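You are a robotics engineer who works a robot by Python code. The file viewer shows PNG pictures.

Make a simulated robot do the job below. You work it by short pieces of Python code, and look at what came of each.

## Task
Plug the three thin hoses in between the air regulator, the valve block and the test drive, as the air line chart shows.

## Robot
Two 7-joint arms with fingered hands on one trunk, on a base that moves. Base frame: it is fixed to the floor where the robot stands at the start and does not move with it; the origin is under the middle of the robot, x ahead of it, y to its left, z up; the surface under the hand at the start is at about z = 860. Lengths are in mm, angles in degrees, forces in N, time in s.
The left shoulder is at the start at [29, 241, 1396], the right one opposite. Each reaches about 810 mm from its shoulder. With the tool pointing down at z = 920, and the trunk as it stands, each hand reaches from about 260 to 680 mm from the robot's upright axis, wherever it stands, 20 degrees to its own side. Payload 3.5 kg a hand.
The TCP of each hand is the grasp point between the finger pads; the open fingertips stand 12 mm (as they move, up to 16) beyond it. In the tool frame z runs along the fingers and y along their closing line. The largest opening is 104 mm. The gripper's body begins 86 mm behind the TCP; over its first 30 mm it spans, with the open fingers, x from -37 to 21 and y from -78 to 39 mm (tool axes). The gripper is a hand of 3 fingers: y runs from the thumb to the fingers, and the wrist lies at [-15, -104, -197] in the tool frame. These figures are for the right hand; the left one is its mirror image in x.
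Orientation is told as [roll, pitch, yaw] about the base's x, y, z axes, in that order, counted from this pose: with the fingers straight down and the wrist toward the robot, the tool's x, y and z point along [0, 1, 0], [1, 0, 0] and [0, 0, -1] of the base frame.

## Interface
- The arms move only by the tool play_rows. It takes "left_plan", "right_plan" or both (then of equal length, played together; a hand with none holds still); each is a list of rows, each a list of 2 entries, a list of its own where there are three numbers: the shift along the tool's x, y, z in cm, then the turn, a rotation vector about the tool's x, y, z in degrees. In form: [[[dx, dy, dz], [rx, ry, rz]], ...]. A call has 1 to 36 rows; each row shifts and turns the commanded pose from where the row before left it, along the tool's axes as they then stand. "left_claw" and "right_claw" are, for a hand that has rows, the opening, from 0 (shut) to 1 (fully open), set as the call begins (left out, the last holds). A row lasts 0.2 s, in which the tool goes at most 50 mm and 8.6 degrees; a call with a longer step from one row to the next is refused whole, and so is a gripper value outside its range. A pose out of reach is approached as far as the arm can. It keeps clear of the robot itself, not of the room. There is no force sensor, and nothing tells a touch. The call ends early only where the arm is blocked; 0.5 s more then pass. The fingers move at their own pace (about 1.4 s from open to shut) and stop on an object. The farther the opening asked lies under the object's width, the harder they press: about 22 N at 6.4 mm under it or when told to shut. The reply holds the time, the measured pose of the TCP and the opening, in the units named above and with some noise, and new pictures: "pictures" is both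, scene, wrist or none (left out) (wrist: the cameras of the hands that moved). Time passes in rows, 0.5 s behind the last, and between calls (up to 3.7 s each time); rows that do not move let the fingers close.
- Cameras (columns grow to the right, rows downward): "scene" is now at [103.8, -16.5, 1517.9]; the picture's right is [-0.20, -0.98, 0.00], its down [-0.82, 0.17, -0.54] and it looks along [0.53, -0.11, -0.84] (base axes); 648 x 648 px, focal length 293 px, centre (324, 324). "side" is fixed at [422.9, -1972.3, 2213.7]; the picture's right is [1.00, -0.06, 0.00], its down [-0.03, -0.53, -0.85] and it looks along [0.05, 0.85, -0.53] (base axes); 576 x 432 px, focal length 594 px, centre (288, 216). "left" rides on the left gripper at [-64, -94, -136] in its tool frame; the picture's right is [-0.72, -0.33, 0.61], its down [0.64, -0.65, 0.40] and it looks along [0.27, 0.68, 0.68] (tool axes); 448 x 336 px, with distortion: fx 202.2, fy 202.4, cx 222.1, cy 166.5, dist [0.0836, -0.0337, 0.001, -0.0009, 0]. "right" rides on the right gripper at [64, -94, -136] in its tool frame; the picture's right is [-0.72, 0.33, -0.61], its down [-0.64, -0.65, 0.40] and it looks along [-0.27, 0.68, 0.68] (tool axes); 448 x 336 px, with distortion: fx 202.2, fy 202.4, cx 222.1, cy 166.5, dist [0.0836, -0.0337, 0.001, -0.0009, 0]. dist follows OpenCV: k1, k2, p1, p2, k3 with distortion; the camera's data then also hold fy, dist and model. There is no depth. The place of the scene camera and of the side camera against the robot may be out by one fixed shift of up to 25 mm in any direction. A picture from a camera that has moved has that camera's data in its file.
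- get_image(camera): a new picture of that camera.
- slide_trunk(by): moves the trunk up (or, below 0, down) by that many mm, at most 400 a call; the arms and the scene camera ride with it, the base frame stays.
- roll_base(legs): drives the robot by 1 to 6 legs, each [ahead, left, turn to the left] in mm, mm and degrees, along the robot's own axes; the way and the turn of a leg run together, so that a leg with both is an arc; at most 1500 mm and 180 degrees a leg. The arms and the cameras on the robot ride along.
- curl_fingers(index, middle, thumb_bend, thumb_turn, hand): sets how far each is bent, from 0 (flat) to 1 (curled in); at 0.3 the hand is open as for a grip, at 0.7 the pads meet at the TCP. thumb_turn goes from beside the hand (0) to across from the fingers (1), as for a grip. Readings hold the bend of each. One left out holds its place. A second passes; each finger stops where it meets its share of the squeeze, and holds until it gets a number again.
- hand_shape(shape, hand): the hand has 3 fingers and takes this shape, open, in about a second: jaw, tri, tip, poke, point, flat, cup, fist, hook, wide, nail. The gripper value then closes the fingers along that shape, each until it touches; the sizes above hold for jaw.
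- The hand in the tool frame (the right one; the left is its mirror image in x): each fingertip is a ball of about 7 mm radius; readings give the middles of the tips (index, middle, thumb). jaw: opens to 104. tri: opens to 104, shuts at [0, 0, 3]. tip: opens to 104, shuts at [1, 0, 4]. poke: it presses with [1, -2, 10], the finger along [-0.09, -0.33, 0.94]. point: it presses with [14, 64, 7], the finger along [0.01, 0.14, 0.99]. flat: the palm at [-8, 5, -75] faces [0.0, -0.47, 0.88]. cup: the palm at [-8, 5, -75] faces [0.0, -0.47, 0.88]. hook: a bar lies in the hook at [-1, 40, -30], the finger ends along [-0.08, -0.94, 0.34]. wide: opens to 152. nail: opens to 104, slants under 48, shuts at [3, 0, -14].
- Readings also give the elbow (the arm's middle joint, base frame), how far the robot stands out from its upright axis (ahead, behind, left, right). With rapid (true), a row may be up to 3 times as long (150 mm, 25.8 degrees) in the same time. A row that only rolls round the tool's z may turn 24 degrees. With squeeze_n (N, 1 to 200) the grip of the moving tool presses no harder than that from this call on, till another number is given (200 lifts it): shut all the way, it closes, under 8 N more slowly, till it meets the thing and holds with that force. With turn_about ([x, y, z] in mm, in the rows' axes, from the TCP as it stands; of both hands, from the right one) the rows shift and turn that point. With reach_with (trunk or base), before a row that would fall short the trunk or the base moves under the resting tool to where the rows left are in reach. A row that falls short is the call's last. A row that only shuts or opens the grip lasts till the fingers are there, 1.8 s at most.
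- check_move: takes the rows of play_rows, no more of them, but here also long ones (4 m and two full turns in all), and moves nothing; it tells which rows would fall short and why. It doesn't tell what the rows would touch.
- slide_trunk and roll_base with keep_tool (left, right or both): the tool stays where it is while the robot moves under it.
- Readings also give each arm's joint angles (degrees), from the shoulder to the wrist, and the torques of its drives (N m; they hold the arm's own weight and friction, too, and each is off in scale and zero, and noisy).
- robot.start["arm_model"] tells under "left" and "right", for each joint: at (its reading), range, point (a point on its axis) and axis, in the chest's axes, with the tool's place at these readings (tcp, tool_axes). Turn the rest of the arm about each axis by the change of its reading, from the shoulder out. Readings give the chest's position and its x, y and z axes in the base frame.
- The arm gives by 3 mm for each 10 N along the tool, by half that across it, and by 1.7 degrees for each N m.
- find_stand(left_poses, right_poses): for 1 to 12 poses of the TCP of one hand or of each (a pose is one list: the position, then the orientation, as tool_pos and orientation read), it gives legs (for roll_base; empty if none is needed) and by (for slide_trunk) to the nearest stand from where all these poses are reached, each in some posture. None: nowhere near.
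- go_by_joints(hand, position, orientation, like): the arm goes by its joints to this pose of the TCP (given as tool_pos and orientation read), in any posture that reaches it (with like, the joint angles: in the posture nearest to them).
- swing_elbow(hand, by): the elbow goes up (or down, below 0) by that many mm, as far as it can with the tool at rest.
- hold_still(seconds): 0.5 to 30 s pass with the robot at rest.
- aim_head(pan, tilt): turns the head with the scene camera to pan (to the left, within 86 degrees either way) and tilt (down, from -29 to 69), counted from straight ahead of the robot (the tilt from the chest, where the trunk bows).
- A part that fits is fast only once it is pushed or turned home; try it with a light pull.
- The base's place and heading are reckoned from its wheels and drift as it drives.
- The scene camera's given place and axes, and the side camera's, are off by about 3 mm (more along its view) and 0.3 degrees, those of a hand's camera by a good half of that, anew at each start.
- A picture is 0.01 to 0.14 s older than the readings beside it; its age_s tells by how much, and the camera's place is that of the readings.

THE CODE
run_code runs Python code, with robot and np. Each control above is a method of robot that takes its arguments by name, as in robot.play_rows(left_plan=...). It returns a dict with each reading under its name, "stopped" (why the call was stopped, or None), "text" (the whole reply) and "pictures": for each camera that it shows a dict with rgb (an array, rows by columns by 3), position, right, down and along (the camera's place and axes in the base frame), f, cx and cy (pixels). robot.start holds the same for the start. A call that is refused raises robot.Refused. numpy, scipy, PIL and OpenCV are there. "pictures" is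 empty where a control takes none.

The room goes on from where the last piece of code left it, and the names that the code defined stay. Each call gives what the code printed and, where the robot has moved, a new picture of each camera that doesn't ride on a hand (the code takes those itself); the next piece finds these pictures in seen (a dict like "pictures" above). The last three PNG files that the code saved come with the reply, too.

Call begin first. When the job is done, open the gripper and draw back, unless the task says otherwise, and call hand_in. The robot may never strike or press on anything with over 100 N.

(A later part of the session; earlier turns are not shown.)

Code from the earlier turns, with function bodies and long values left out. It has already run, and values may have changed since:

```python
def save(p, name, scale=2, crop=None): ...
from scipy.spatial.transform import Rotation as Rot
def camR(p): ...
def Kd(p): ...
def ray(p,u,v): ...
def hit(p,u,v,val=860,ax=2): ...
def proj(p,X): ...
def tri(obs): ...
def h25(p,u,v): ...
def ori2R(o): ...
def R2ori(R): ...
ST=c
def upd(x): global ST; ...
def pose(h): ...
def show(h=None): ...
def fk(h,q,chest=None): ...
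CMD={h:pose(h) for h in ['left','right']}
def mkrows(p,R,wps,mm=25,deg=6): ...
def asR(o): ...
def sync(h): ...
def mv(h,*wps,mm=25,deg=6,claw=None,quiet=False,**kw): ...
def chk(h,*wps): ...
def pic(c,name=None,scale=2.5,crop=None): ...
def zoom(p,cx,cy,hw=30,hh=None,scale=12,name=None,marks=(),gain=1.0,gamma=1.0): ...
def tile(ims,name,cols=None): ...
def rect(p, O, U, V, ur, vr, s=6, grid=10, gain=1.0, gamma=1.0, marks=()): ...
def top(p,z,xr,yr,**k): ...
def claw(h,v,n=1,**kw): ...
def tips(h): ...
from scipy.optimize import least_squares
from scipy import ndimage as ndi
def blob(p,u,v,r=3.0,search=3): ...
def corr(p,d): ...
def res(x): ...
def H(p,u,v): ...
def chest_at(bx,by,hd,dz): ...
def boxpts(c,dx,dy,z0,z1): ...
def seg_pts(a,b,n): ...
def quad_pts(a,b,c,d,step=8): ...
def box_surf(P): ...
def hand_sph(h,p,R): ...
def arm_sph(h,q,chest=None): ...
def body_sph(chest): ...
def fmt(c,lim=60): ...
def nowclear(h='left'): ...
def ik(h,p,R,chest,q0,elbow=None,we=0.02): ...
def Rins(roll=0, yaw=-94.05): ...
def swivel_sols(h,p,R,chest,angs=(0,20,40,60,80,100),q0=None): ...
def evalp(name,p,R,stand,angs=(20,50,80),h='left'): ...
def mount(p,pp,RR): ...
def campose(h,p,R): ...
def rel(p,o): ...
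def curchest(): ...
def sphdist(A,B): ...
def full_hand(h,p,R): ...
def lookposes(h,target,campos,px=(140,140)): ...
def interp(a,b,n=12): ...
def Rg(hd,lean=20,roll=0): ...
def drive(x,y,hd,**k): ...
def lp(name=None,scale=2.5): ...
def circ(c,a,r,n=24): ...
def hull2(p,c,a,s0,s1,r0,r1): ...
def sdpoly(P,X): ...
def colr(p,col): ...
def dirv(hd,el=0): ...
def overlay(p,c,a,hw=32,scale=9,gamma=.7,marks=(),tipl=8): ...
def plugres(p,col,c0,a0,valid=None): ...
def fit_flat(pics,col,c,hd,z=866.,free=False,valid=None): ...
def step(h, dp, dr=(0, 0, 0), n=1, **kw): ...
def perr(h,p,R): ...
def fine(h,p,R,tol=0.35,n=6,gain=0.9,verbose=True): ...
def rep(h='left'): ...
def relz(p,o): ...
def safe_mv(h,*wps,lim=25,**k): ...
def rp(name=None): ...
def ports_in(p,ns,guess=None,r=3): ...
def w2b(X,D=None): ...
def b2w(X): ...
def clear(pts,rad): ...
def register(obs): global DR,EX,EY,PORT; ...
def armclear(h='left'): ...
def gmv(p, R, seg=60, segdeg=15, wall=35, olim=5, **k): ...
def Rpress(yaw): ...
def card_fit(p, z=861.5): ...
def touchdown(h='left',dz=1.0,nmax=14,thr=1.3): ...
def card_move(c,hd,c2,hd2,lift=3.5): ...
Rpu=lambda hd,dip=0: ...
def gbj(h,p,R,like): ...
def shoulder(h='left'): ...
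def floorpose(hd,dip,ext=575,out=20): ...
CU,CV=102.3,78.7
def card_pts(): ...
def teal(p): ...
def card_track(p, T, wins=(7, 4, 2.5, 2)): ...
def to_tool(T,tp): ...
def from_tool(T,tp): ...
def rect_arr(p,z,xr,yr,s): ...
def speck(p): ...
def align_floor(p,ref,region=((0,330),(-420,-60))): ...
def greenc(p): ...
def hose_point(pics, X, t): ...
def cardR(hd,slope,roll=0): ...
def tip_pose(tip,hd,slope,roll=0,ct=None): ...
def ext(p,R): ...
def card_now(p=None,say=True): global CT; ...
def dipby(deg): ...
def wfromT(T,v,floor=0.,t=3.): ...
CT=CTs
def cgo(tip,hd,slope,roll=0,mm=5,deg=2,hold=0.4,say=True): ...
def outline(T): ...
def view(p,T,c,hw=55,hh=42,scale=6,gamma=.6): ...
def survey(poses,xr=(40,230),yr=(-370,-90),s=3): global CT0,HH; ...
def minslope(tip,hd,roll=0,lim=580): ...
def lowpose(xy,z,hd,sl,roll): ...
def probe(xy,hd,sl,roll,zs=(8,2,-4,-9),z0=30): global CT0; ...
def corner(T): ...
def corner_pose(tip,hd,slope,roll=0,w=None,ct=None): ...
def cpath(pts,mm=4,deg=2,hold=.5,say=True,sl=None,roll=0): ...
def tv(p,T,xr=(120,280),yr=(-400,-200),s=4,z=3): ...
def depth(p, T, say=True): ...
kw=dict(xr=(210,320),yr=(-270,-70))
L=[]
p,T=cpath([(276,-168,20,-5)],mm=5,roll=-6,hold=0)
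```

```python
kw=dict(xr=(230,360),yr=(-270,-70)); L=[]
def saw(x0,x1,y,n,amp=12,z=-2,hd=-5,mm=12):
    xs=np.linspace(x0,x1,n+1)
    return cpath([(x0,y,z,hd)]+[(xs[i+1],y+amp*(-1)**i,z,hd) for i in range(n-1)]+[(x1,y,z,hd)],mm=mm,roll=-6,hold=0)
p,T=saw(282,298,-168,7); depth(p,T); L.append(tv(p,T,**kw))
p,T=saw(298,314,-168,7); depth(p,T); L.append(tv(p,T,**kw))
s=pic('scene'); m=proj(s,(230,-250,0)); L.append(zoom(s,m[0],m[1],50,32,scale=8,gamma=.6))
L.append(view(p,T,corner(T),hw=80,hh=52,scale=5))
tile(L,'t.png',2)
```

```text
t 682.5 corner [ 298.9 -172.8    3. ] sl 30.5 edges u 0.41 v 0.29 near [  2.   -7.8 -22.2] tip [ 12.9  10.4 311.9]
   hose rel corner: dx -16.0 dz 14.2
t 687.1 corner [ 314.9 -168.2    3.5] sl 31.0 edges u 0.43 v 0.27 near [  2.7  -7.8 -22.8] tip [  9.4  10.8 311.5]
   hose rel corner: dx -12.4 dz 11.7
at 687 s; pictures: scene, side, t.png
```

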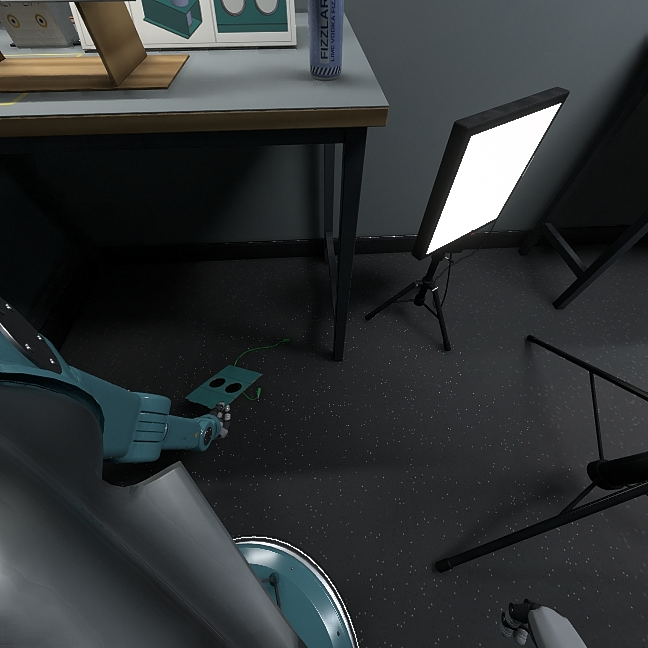

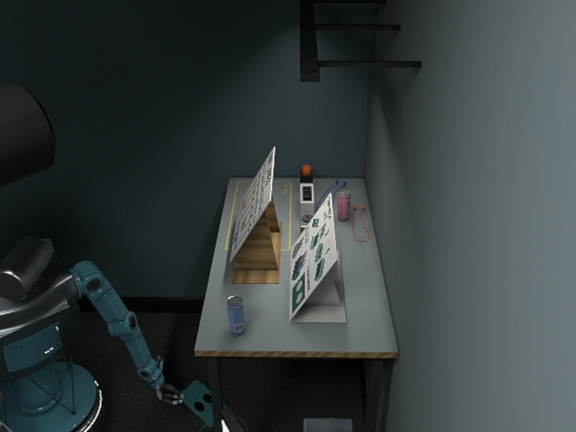

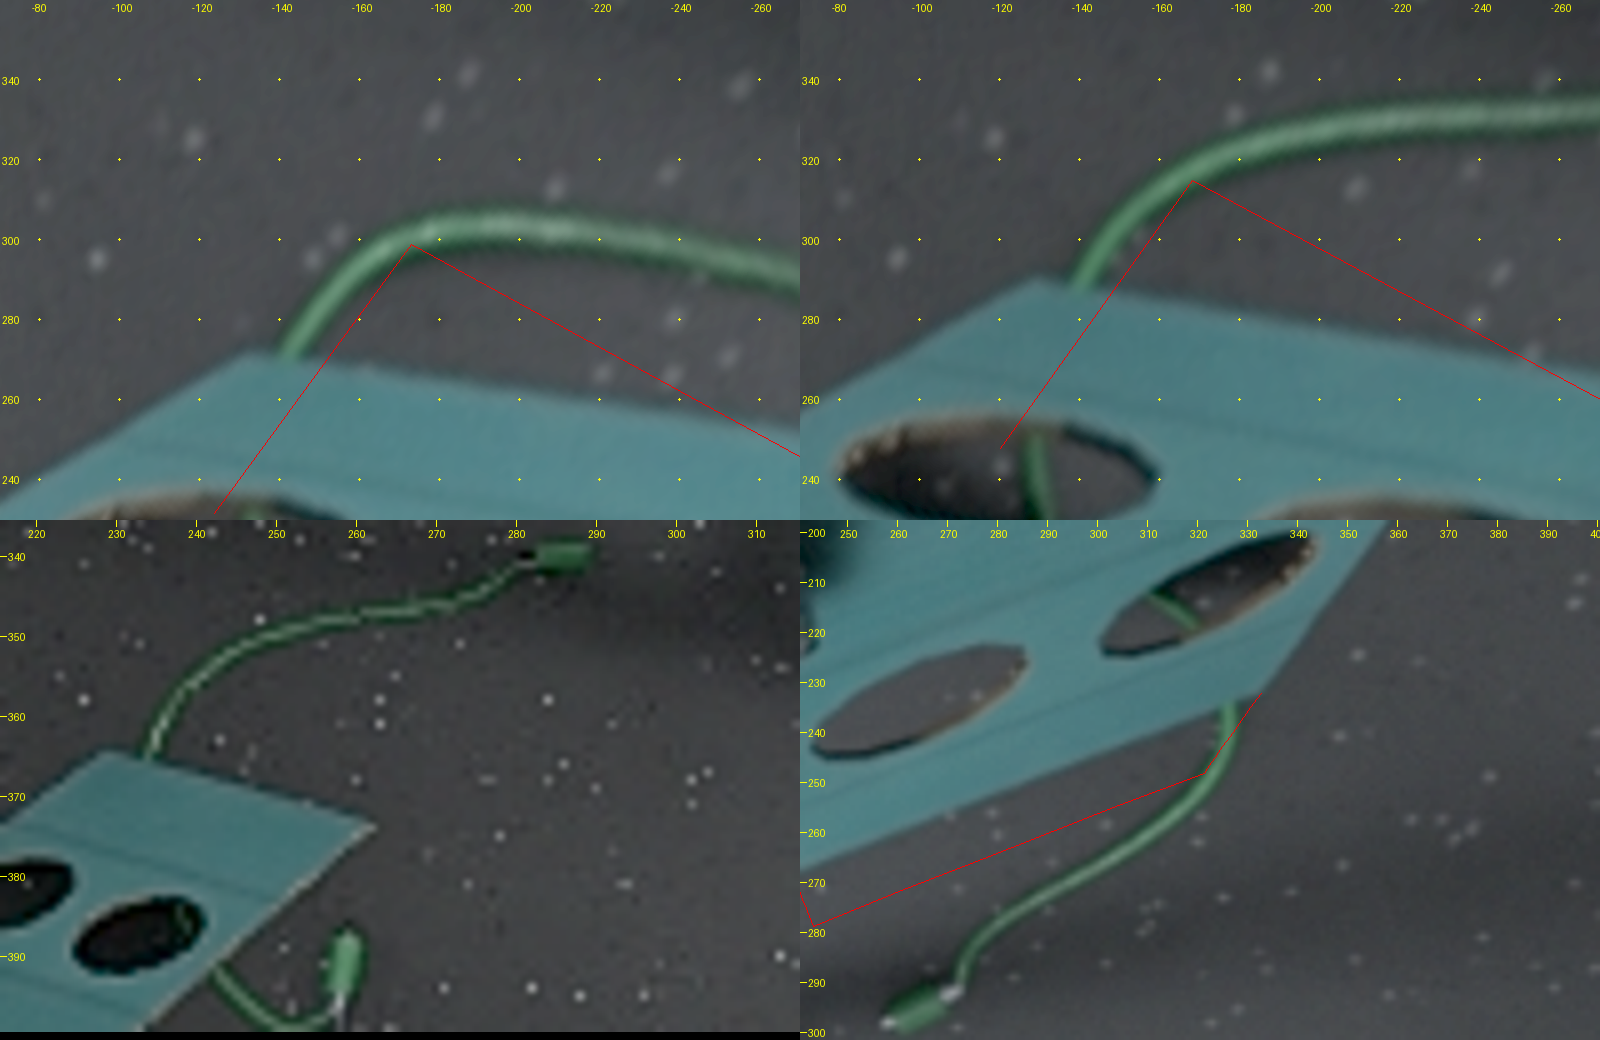

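```python
for tip in [(315,-168,0),(320,-130,0),(330,-90,0),(340,-40,0),(340,20,0),(300,40,0)]:
    print(tip,[(hd,minslope(tip,hd,-6)) for hd in (0,10,20,30,40,50)])
for z in (30,60,100,150,200,250,300):
    r=[]
    for hd in (20,30):
        for sl in np.arange(-30,40,.5):
            if ext(*corner_pose((335,-50,z),hd,sl,-3))<578: r.append(sl); break
    print(z,r)
print(ST['left_joint angles'],[j['range'] for j in robot.start['arm_model']['left']['joints']] if 'joints' in robot.start['arm_model']['left'] else robot.start['arm_model']['left'])
```

```text
(315, -168, 0) [(0, 30.0), (10, 30.0), (20, 32.0), (30, 36.5), (40, None), (50, None)]
(320, -130, 0) [(0, 31.0), (10, 30.25), (20, 31.5), (30, 35.25), (40, None), (50, None)]
(330, -90, 0) [(0, 33.0), (10, 31.25), (20, 31.75), (30, 34.75), (40, None), (50, None)]
(340, -40, 0) [(0, 37.25), (10, 33.5), (20, 32.75), (30, 35.25), (40, None), (50, None)]
(340, 20, 0) [(0, None), (10, 37.75), (20, 35.0), (30, 35.75), (40, None), (50, None)]
(300, 40, 0) [(0, None), (10, 36.0), (20, 32.75), (30, 32.5), (40, 35.0), (50, None)]
30 [np.float64(27.5), np.float64(29.5)]
60 [np.float64(22.5), np.float64(24.5)]
100 [np.float64(17.0), np.float64(18.5)]
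150 [np.float64(10.5), np.float64(12.0)]
200 [np.float64(4.5), np.float64(6.0)]
250 [np.float64(-1.0), np.float64(0.5)]
300 [np.float64(-7.0), np.float64(-5.0)]
[22.8, 22.5, -43.4, 20.3, -94.5, -14.1, 13.2] {'at': [34.05, 26.07, -6.2, 117.94, 26.72, -108.09, 17.87], 'range': [[-66.0, 170.0], [-23.0, 147.0], [-147.0, 147.0], [2.0, 144.0], [-164.0, 164.0], [-115.0, 115.0], [-172.0, 172.0]], 'point': [[19.8, 173.5, 0.0], [19.8, 240.5, 0.0], [65.3, 280.3, -67.3], [196.0, 370.3, -209.6], [266.1, 354.1, -149.7], [363.7, 298.9, 2.8], [397.9, 298.9, -40.2]], 'axis': [[0.0, -1.0, 0.0], [0.8285, 0.0, 0.5601], [-0.5031, -0.4395, 0.7442], [0.1552, -0.893, -0.4224], [-0.5154, 0.2916, -0.8058], [-0.2403, -0.9518, -0.1908], [-0.6219, 0.0, 0.7831]], 'slides': [False, False, False, False, False, False, False], 'tcp': [473.1, 283.8, -191.7], 'tool_axes': [[0.0, 1.0, 0.0], [0.9997, 0.0, 0.0253], [0.0253, 0.0, -0.9997]]}
at 687 s; pictures: none, as the robot has not moved
```

```python
kw=dict(xr=(250,380),yr=(-220,-20)); L=[]
p,T=cpath([(319,-160,-1,8),(324,-145,-1,18)],mm=6,deg=2,roll=-8,hold=0); depth(p,T); L.append(tv(p,T,**kw))
p,T=cpath([(335,-120,-1,20),(345,-100,-1,20)],mm=6,deg=2,roll=-8,hold=0); depth(p,T); L.append(tv(p,T,**kw))
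s=pic('scene'); m=proj(s,(260,-210,0)); L.append(zoom(s,m[0],m[1],50,32,scale=8,gamma=.6))
L.append(view(p,T,corner(T),hw=80,hh=52,scale=5))
tile(L,'t.png',2)
```

```text
t 691.1 corner [ 325.5 -143.5    2.4] sl 31.5 edges u 0.42 v 0.31 near [  1.4  -8.8 -20.7] tip [  9.1   8.5 313.7]
   hose rel corner: dx -13.8 dz 11.5
t 693.2 corner [347.9 -98.6   2.3] sl 33.0 edges u 0.44 v 0.32 near [  2.2  -9.  -20.7] tip [  8.7  10.5 313.5]
   hose rel corner: dx -22.3 dz 17.9
at 694 s; pictures: scene, side, t.png
```

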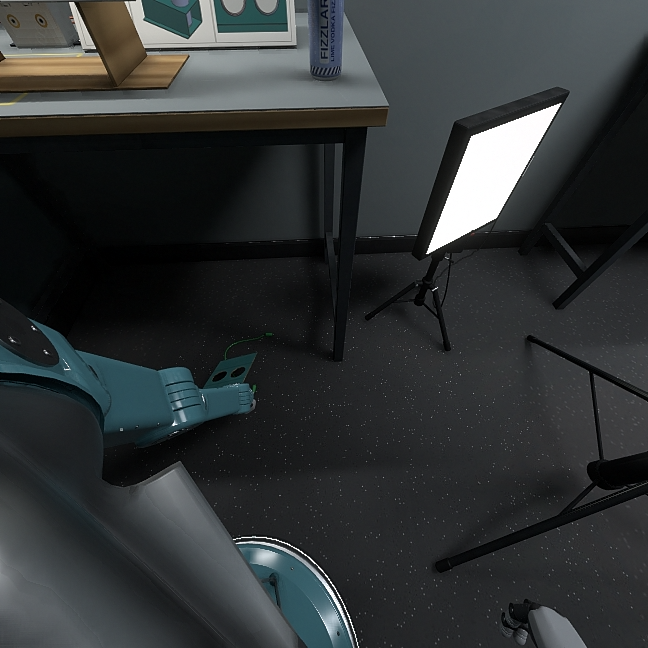

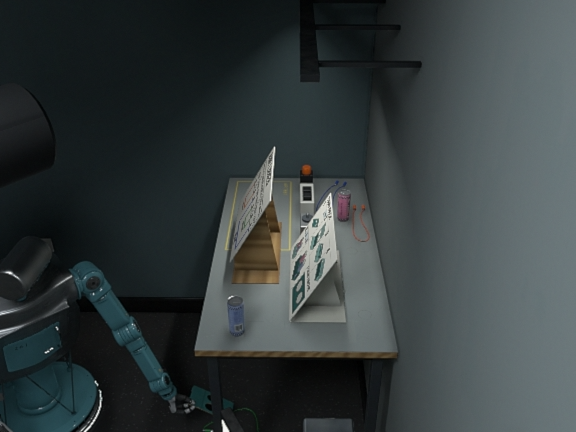

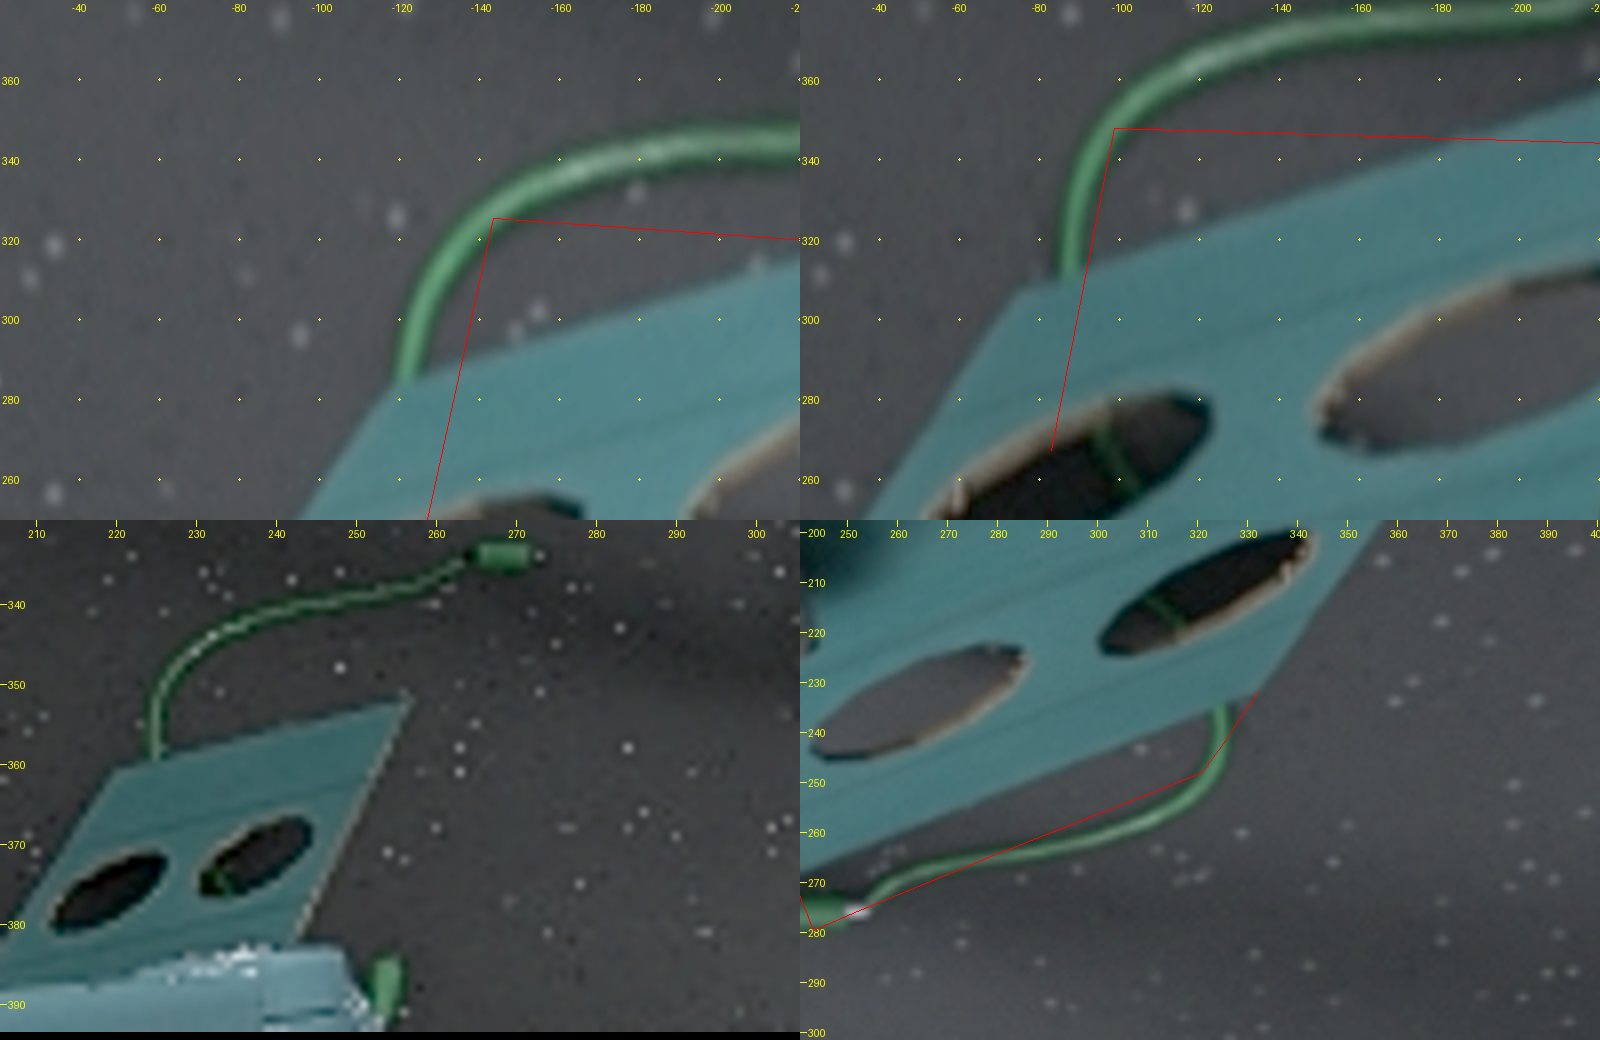

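```python
def msl(tip,hd,lo=-30):
    for sl in np.arange(lo,45,.25):
        if ext(*corner_pose(tip,hd,sl,-0.27*sl))<579: return float(sl)
def lift(pts,mm=8,lo=-30):
    W=[]
    for q in pts:
        sl=msl(q[:3],q[3],lo); W.append(corner_pose(q[:3],q[3],sl,-0.27*sl))
    mv('left',*W,mm=mm,deg=2,quiet=True)
    p,T=card_now(say=False)
    print('t',ST['clock'],'corner',corner(T),'sl',sl,'edges u %.2f v %.2f'%(-T[1][2,0],-T[1][2,1]),'near',CT[0]+CT[1]@[-CU,-CV,0],'tip',corner(CT))
    return p,T
L=[]
for pts in ([(349,-94,15,20),(351,-90,35,20)],[(352,-86,55,21),(352,-82,75,21)],[(350,-78,100,22),(348,-74,125,22)],[(345,-70,155,22),(340,-66,190,22)]):
    p,T=lift(pts); L.append(view(p,T,corner(T),hw=80,hh=52,scale=5))
s=pic('scene'); m=proj(s,(280,-150,80)); L.append(zoom(s,m[0],m[1],66,43,scale=6,gamma=.6))
tile(L,'t.png',2)
```

```text
t 694.7 corner [347.1 -89.2  28.7] sl 26.75 edges u 0.39 v 0.28 near [  2.4 -10.6 -21.5] tip [  8.   20.9 311.8]
t 696.2 corner [346.5 -83.2  63.6] sl 20.75 edges u 0.33 v 0.22 near [  3.4 -10.5 -20.9] tip [  8.6  25.9 312. ]
t 698.0 corner [341.6 -75.8 103.8] sl 14.0 edges u 0.28 v 0.15 near [  2.7 -12.2 -20.2] tip [  7.8  37.3 311. ]
t 699.5 corner [336.1 -73.2 153.9] sl 5.75 edges u 0.21 v 0.10 near [  3.5 -14.5 -20.6] tip [ 12.7  49.6 307.9]
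at 700 s; pictures: scene, side, t.png
```

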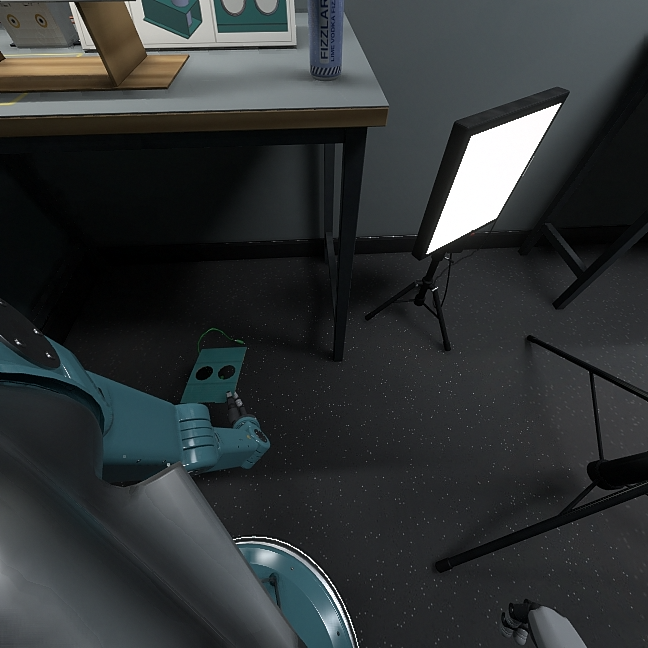

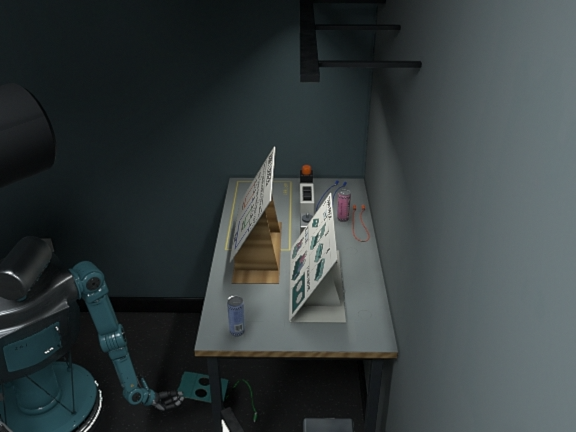

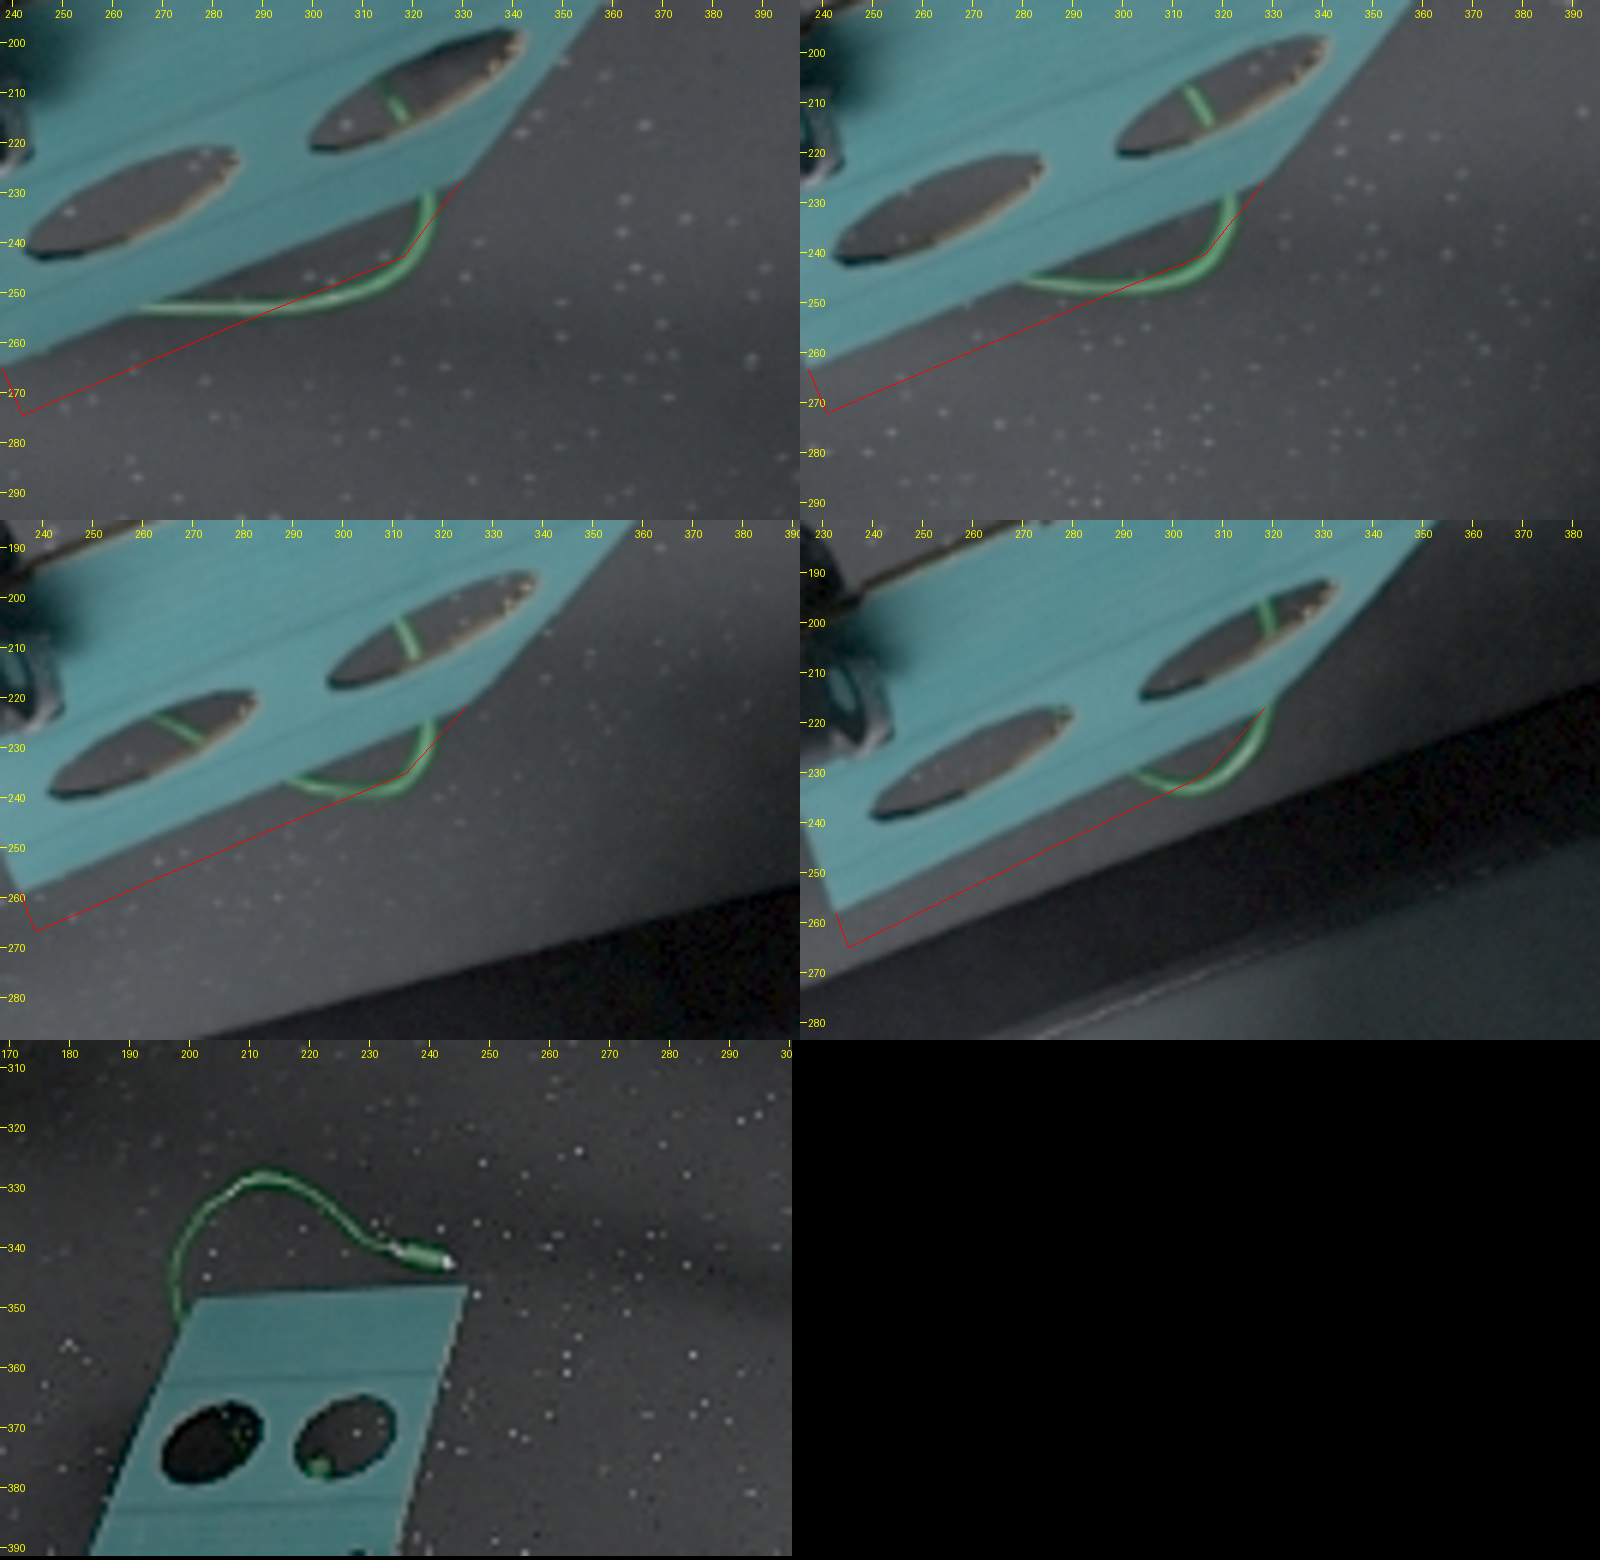

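```python
L=[]
def hosecheck(p,T):
    c=corner(T); uv=proj(p,c+[0,0,4]); G=greenc(p); x,y=np.round(uv).astype(int); return G[max(y-7,0):y+8,max(x-7,0):x+8].max()
p,T=card_now(); CT0=CT; print(hosecheck(p,T))
for z in (185,220,255,295,340,390):
    CT0=CT
    p,T=lift([(335-(z-150)*.1,-70,z,22)],mm=8,lo=-18); g=hosecheck(p,T); print('  g',g)
    if z in(220,295,390): L.append(view(p,T,corner(T),hw=80,hh=52,scale=5))
    if corner(CT)[1]>110: print('sagging'); break
s=pic('scene'); m=proj(s,corner(T)-[0,0,80]); L.append(zoom(s,m[0],m[1],66,43,scale=6,gamma=.6))
s=pic('side'); m=proj(s,corner(T)-[60,0,100]); L.append(zoom(s,m[0],m[1],66,43,scale=6,gamma=.6))
tile(L,'t.png',2)
```

```text
t 699.5 near [  3.4 -14.5 -20.3] far [-32.5  31.9 231.1] TIP [247.8 -61.5 172. ] slope 13.1 ny 0.07 99 0.23 ext 580
33.8
t 702.9 corner [327.7 -69.9 174.3] sl 9.5 edges u 0.16 v 0.13 near [  3.9 -14.9 -21.9] tip [ 10.7  59.4 304.5]
  g 33.6
t 704.4 corner [324.7 -65.5 199. ] sl 6.25 edges u 0.16 v 0.10 near [  2.4 -19.4 -19.7] tip [  5.5  81.  299.8]
  g 37.2
t 706.3 corner [320.6 -66.7 249. ] sl 4.5 edges u 0.09 v 0.05 near [  1.9 -23.  -21.3] tip [  2.4  85.5 295.5]
  g 29.4
t 707.7 corner [320.8 -66.3 285. ] sl 1.0 edges u 0.04 v 0.02 near [  3.5 -23.2 -19.2] tip [  1.9  93.6 294.6]
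  g 14.4
t 710.0 corner [319.3 -65.9 315.9] sl -3.25 edges u 0.04 v -0.02 near [  4.6 -25.  -13.5] tip [ -2.5 117.7 289.3]
  g 5.0
sagging
at 711 s; pictures: scene, side, t.png
```

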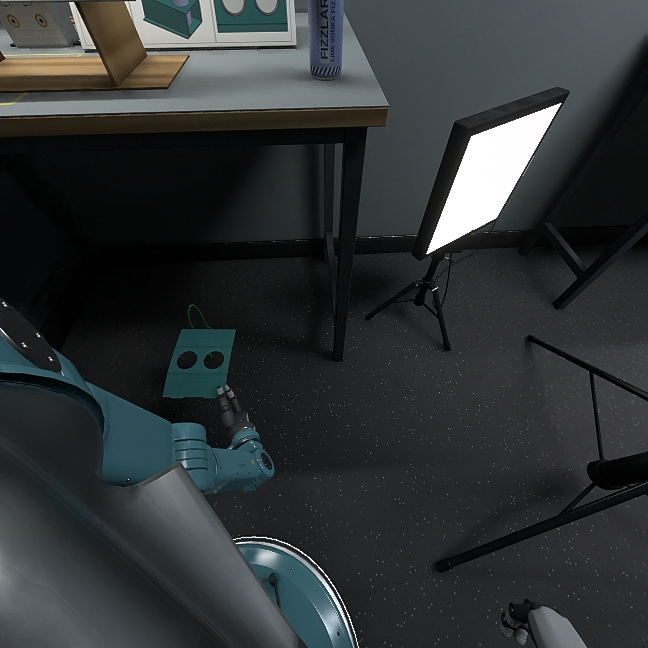

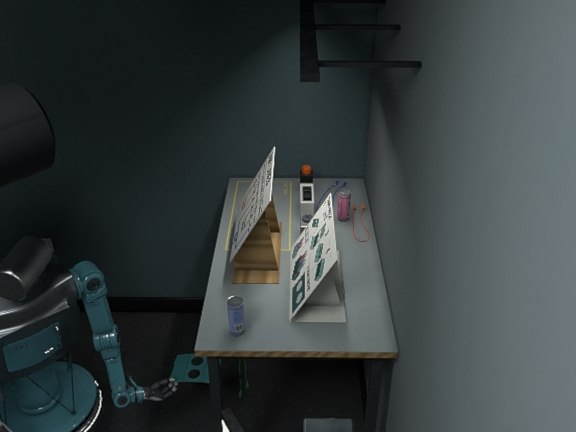

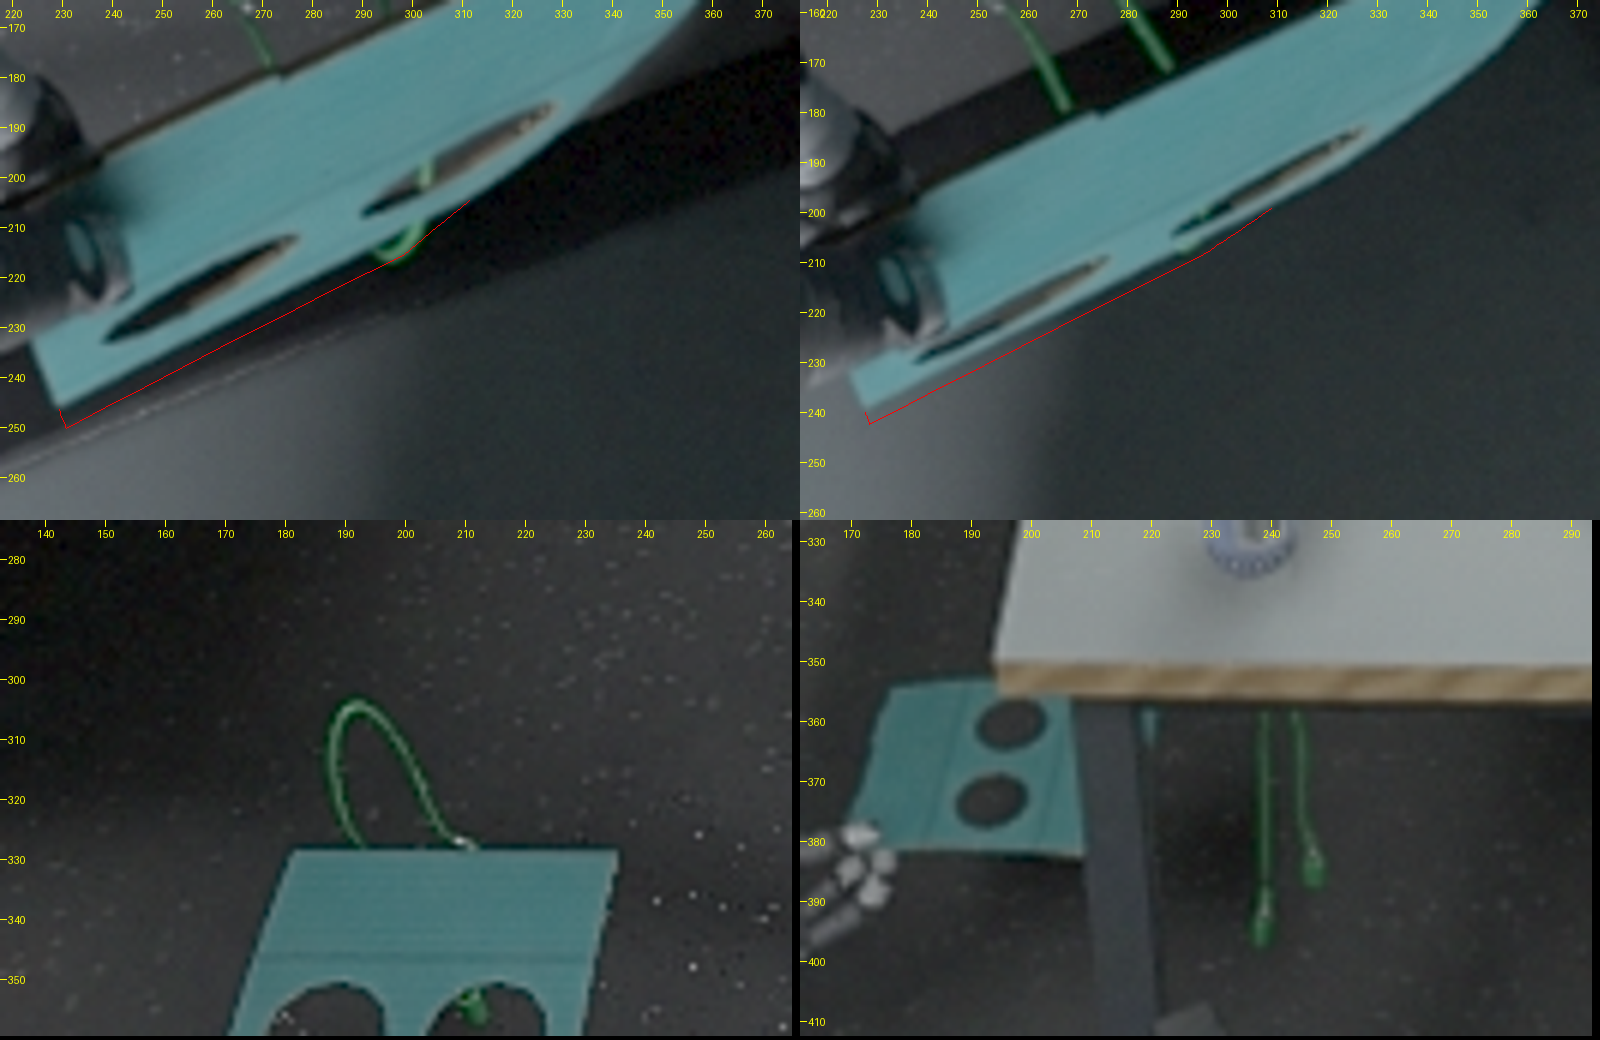

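```python
WR=np.array([15,-104,-197.])
p0,R0=CMD['left']; wr=p0+R0@WR; print(wr,ST['left_joint angles'])
def tiltpose(dp,pitch,roll,p0=p0,R0=R0,hd=-6):
    u=dirv(hd); v=dirv(hd+90); Q=Rot.from_rotvec(np.radians(-pitch)*v).as_matrix()@Rot.from_rotvec(np.radians(roll)*u).as_matrix()
    R=Q@R0; return (p0+R0@WR+dp-R@WR,R)
tg=tiltpose(np.array([20,0,20.]),22,10); x=chk('left',tg)
if 'short' not in x['text'] or 'none' in x['text'].lower() or 'all' in x['text'].lower():
    mv('left',tg,mm=8,deg=1.5,quiet=True)
show('left'); p=lp(); L=[zoom(p,300,190,100,65,scale=4,gamma=.6)]
s=pic('scene'); L.append(zoom(s,190,320,80,52,scale=5,gamma=.6))
s=pic('side'); L.append(zoom(s,190,360,80,52,scale=5,gamma=.6))
tile(L,'t.png',2)
```

```text
[-171.2 -278.   323.2] [25.0, 6.0, -28.8, 24.1, -75.1, -77.6, -12.5]
every row is in reach
left fingertips at the last pose, as now bent (base frame): [[37.0, -173.0, 417.0], [43.0, -188.0, 418.0], [31.0, -180.0, 425.0]]
left [34.2, -179.8, 416.9] [170.1, 41.2, 14.1] w 0.0 q [18.0, 10.7, -24.1, 42.3, -85.5, -99.2, -21.9] elb [-198.2, -178.2, 597.2]
 base [-525.2, -235.1, -50.9] chest [-414.1, -365.8, 905.4] [0.5578, -0.682, -0.473] out [434.0, 240.0, 484.0, 555.0] t 719.1
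at 720 s; pictures: scene, side, t.png
```

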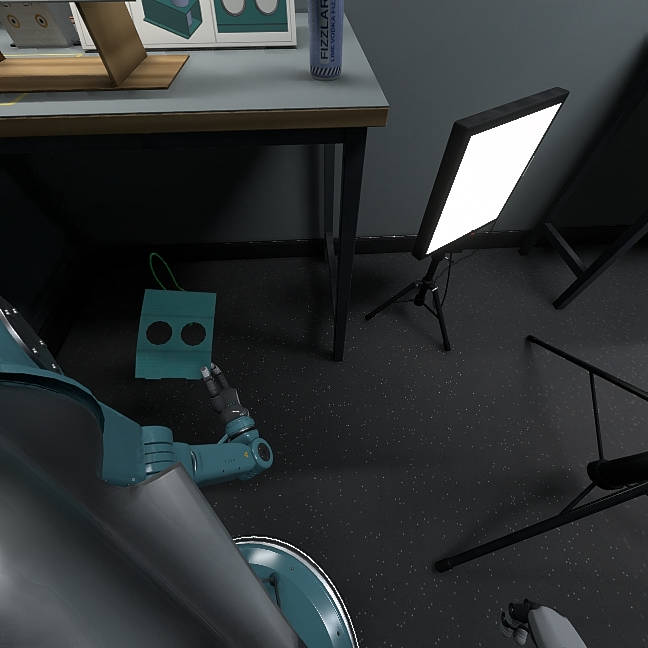

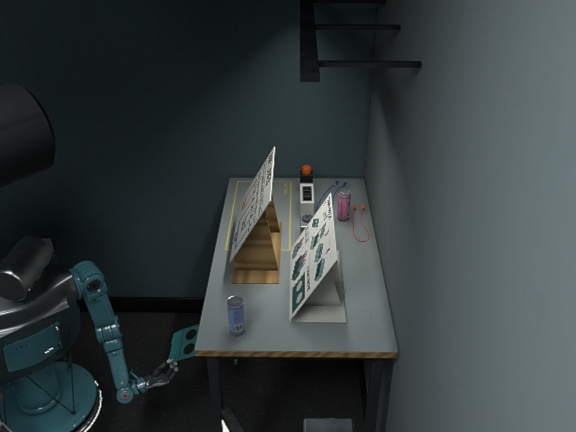

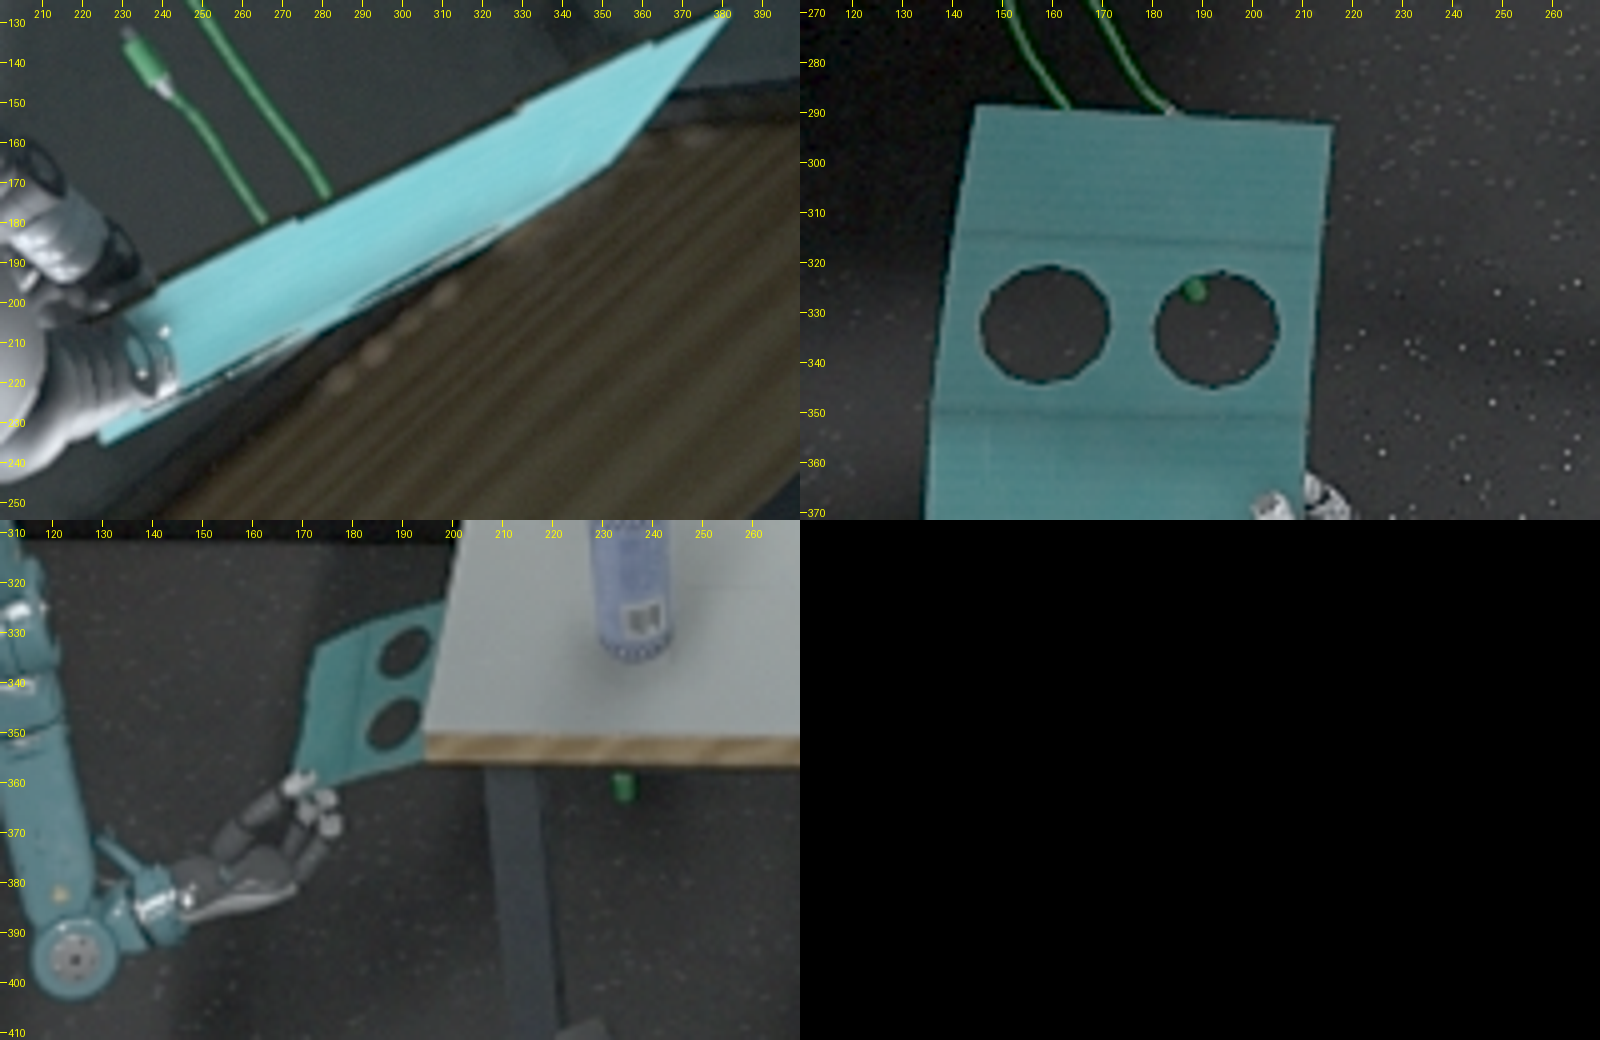

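```python
s=pic('scene'); sd=pic('side'); p=lp()
zoom(s,180,318,55,72,scale=10,gamma=.6,name='t.png')
print(s['position'],ST['clock'])
```

```text
[-292.5 -419.5 1014.3] 719.1
at 723 s; pictures: t.png
```

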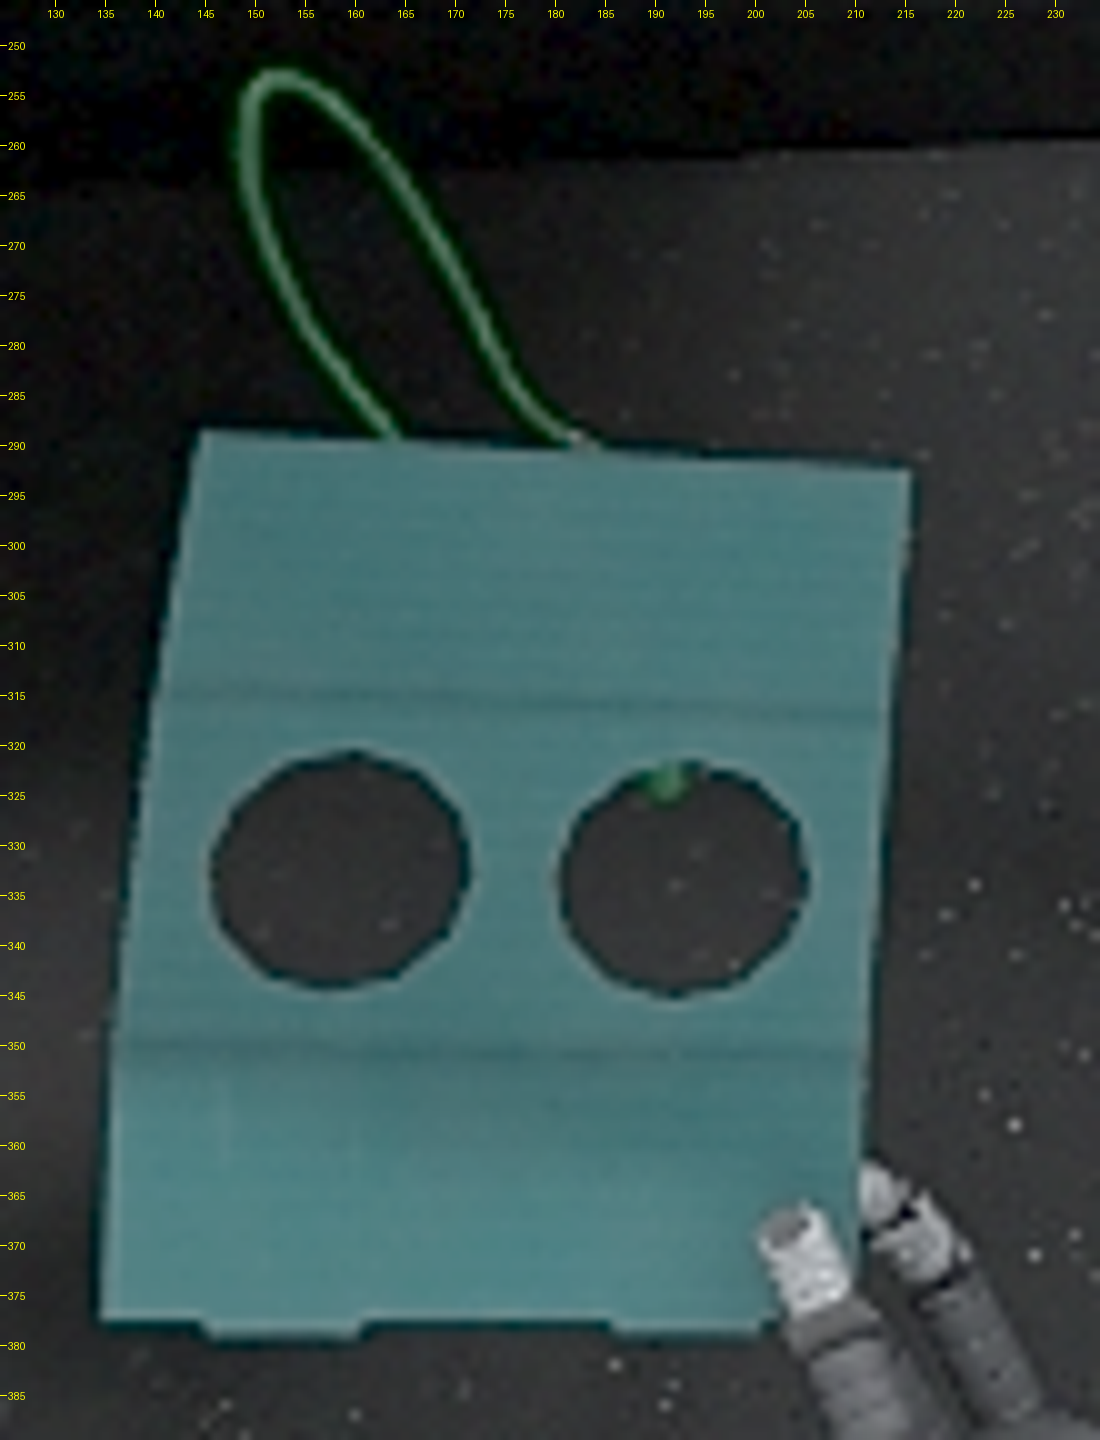

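```python
CTR=(np.array([-13.2,-6.2,105.4]),None)
Rt=pose('left')[1]; vax=Rt@CT[1][:,1]; print('v',vax)
def cross_line(s,a,b,W=157.4):
    o,r1=ray(s,*a); _,r2=ray(s,*b)
    k=np.linalg.lstsq(np.c_[r1,-r2],vax*W,rcond=None)[0]; return o+k[0]*r1,o+k[1]*r2
LN=[cross_line(s,a,b) for a,b in [((134.4,377.6),(209.6,377.4)),((135.6,349.9),(211.1,351.2)),((139.8,314.7),(213.3,317.0)),((144.5,288.4),(215.7,292.5))]]
for i,(a,b) in enumerate(LN):
    d=(a+b-LN[i-1][0]-LN[i-1][1])/2
    print(a,b,'' if i==0 else 'len %.0f up %.0f'%(np.linalg.norm(d),np.degrees(np.arcsin(d[2]/np.linalg.norm(d)))))
o,r=ray(s,153,253.3); a=LN[-1][0]
for t in np.arange(740,900,20): X=o+t*r; print(X,'du,dz',(X-a)@dirv(-6),X[2]-a[2],'dv',(X-a)@vax)
print(pose('left')[0])
```

```text
v [0.  1.  0.2]
[ 22.7 -30.1 416.1] [  20.5 -185.   388. ] 
[ 70.5 -39.8 454.1] [  67.7 -194.6  425.8] len 62 up 38
[143.7 -45.9 485.1] [ 141.9 -200.9  457.6] len 80 up 23
[205.7 -50.5 504.1] [ 202.5 -205.2  475.5] len 64 up 17
[ 224.5 -104.7  588.6] du,dz 24.344933591004462 84.49389103899051 dv -37.80925017574673
[238.5 -96.2 577.1] du,dz 37.352203283208695 72.9881933537244 dv -31.252103106915964
[252.4 -87.7 565.6] du,dz 50.35947297541293 61.4824956684584 dv -24.69495603808517
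[266.4 -79.2 554.1] du,dz 63.36674266761717 49.976797983192284 dv -18.1378089692544
[280.4 -70.7 542.6] du,dz 76.37401235982139 38.471100297926284 dv -11.580661900423609
[294.4 -62.2 531.1] du,dz 89.38128205202563 26.96540261266017 dv -5.023514831592834
[308.3 -53.7 519.6] du,dz 102.38855174422999 15.459704927394057 dv 1.5336322372379392
[322.3 -45.2 508. ] du,dz 115.3958214364342 3.954007242128 dv 8.090779306068722
[  34.2 -179.8  416.9]
at 723 s; pictures: none, as the robot has not moved
```

```python
def look(extra=None):
    s=pic('scene'); sd=pic('side'); p=lp(); c=pose('left')[0]+pose('left')[1]@np.array([0,100,200.])
    m=proj(s,c); n=proj(sd,c-[0,0,60])
    L=[zoom(p,300,170,100,80,scale=4,gamma=.6),zoom(s,m[0],m[1],100,80,scale=4,gamma=.6),zoom(sd,n[0],n[1],80,64,scale=5,gamma=.6)]
    tile(L,'t.png',2); return s,sd,p
r=drive(-725,-215,-50.9); print(r['stopped'])
s,sd,p=look()
```

```text
left [-165.9, -154.1, 417.2] [170.0, 41.2, 14.1] w 0.0 q [18.1, 10.6, -24.1, 42.1, -85.5, -99.3, -21.7] elb [-399.1, -155.0, 598.2]
right [-638.3, -623.9, 480.0] [0.4, 10.2, -29.1] w 8.9 q [19.9, 57.3, -45.0, 142.6, 10.5, -70.7, 46.2] elb [-980.5, -657.2, 716.2]
 base [-718.9, -212.6, -50.4] chest [-614.2, -340.6, 906.0] [0.5604, -0.6799, -0.473] out [434.0, 240.0, 483.0, 555.0] t 724.3
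None
at 725 s; pictures: scene, side, t.png
```

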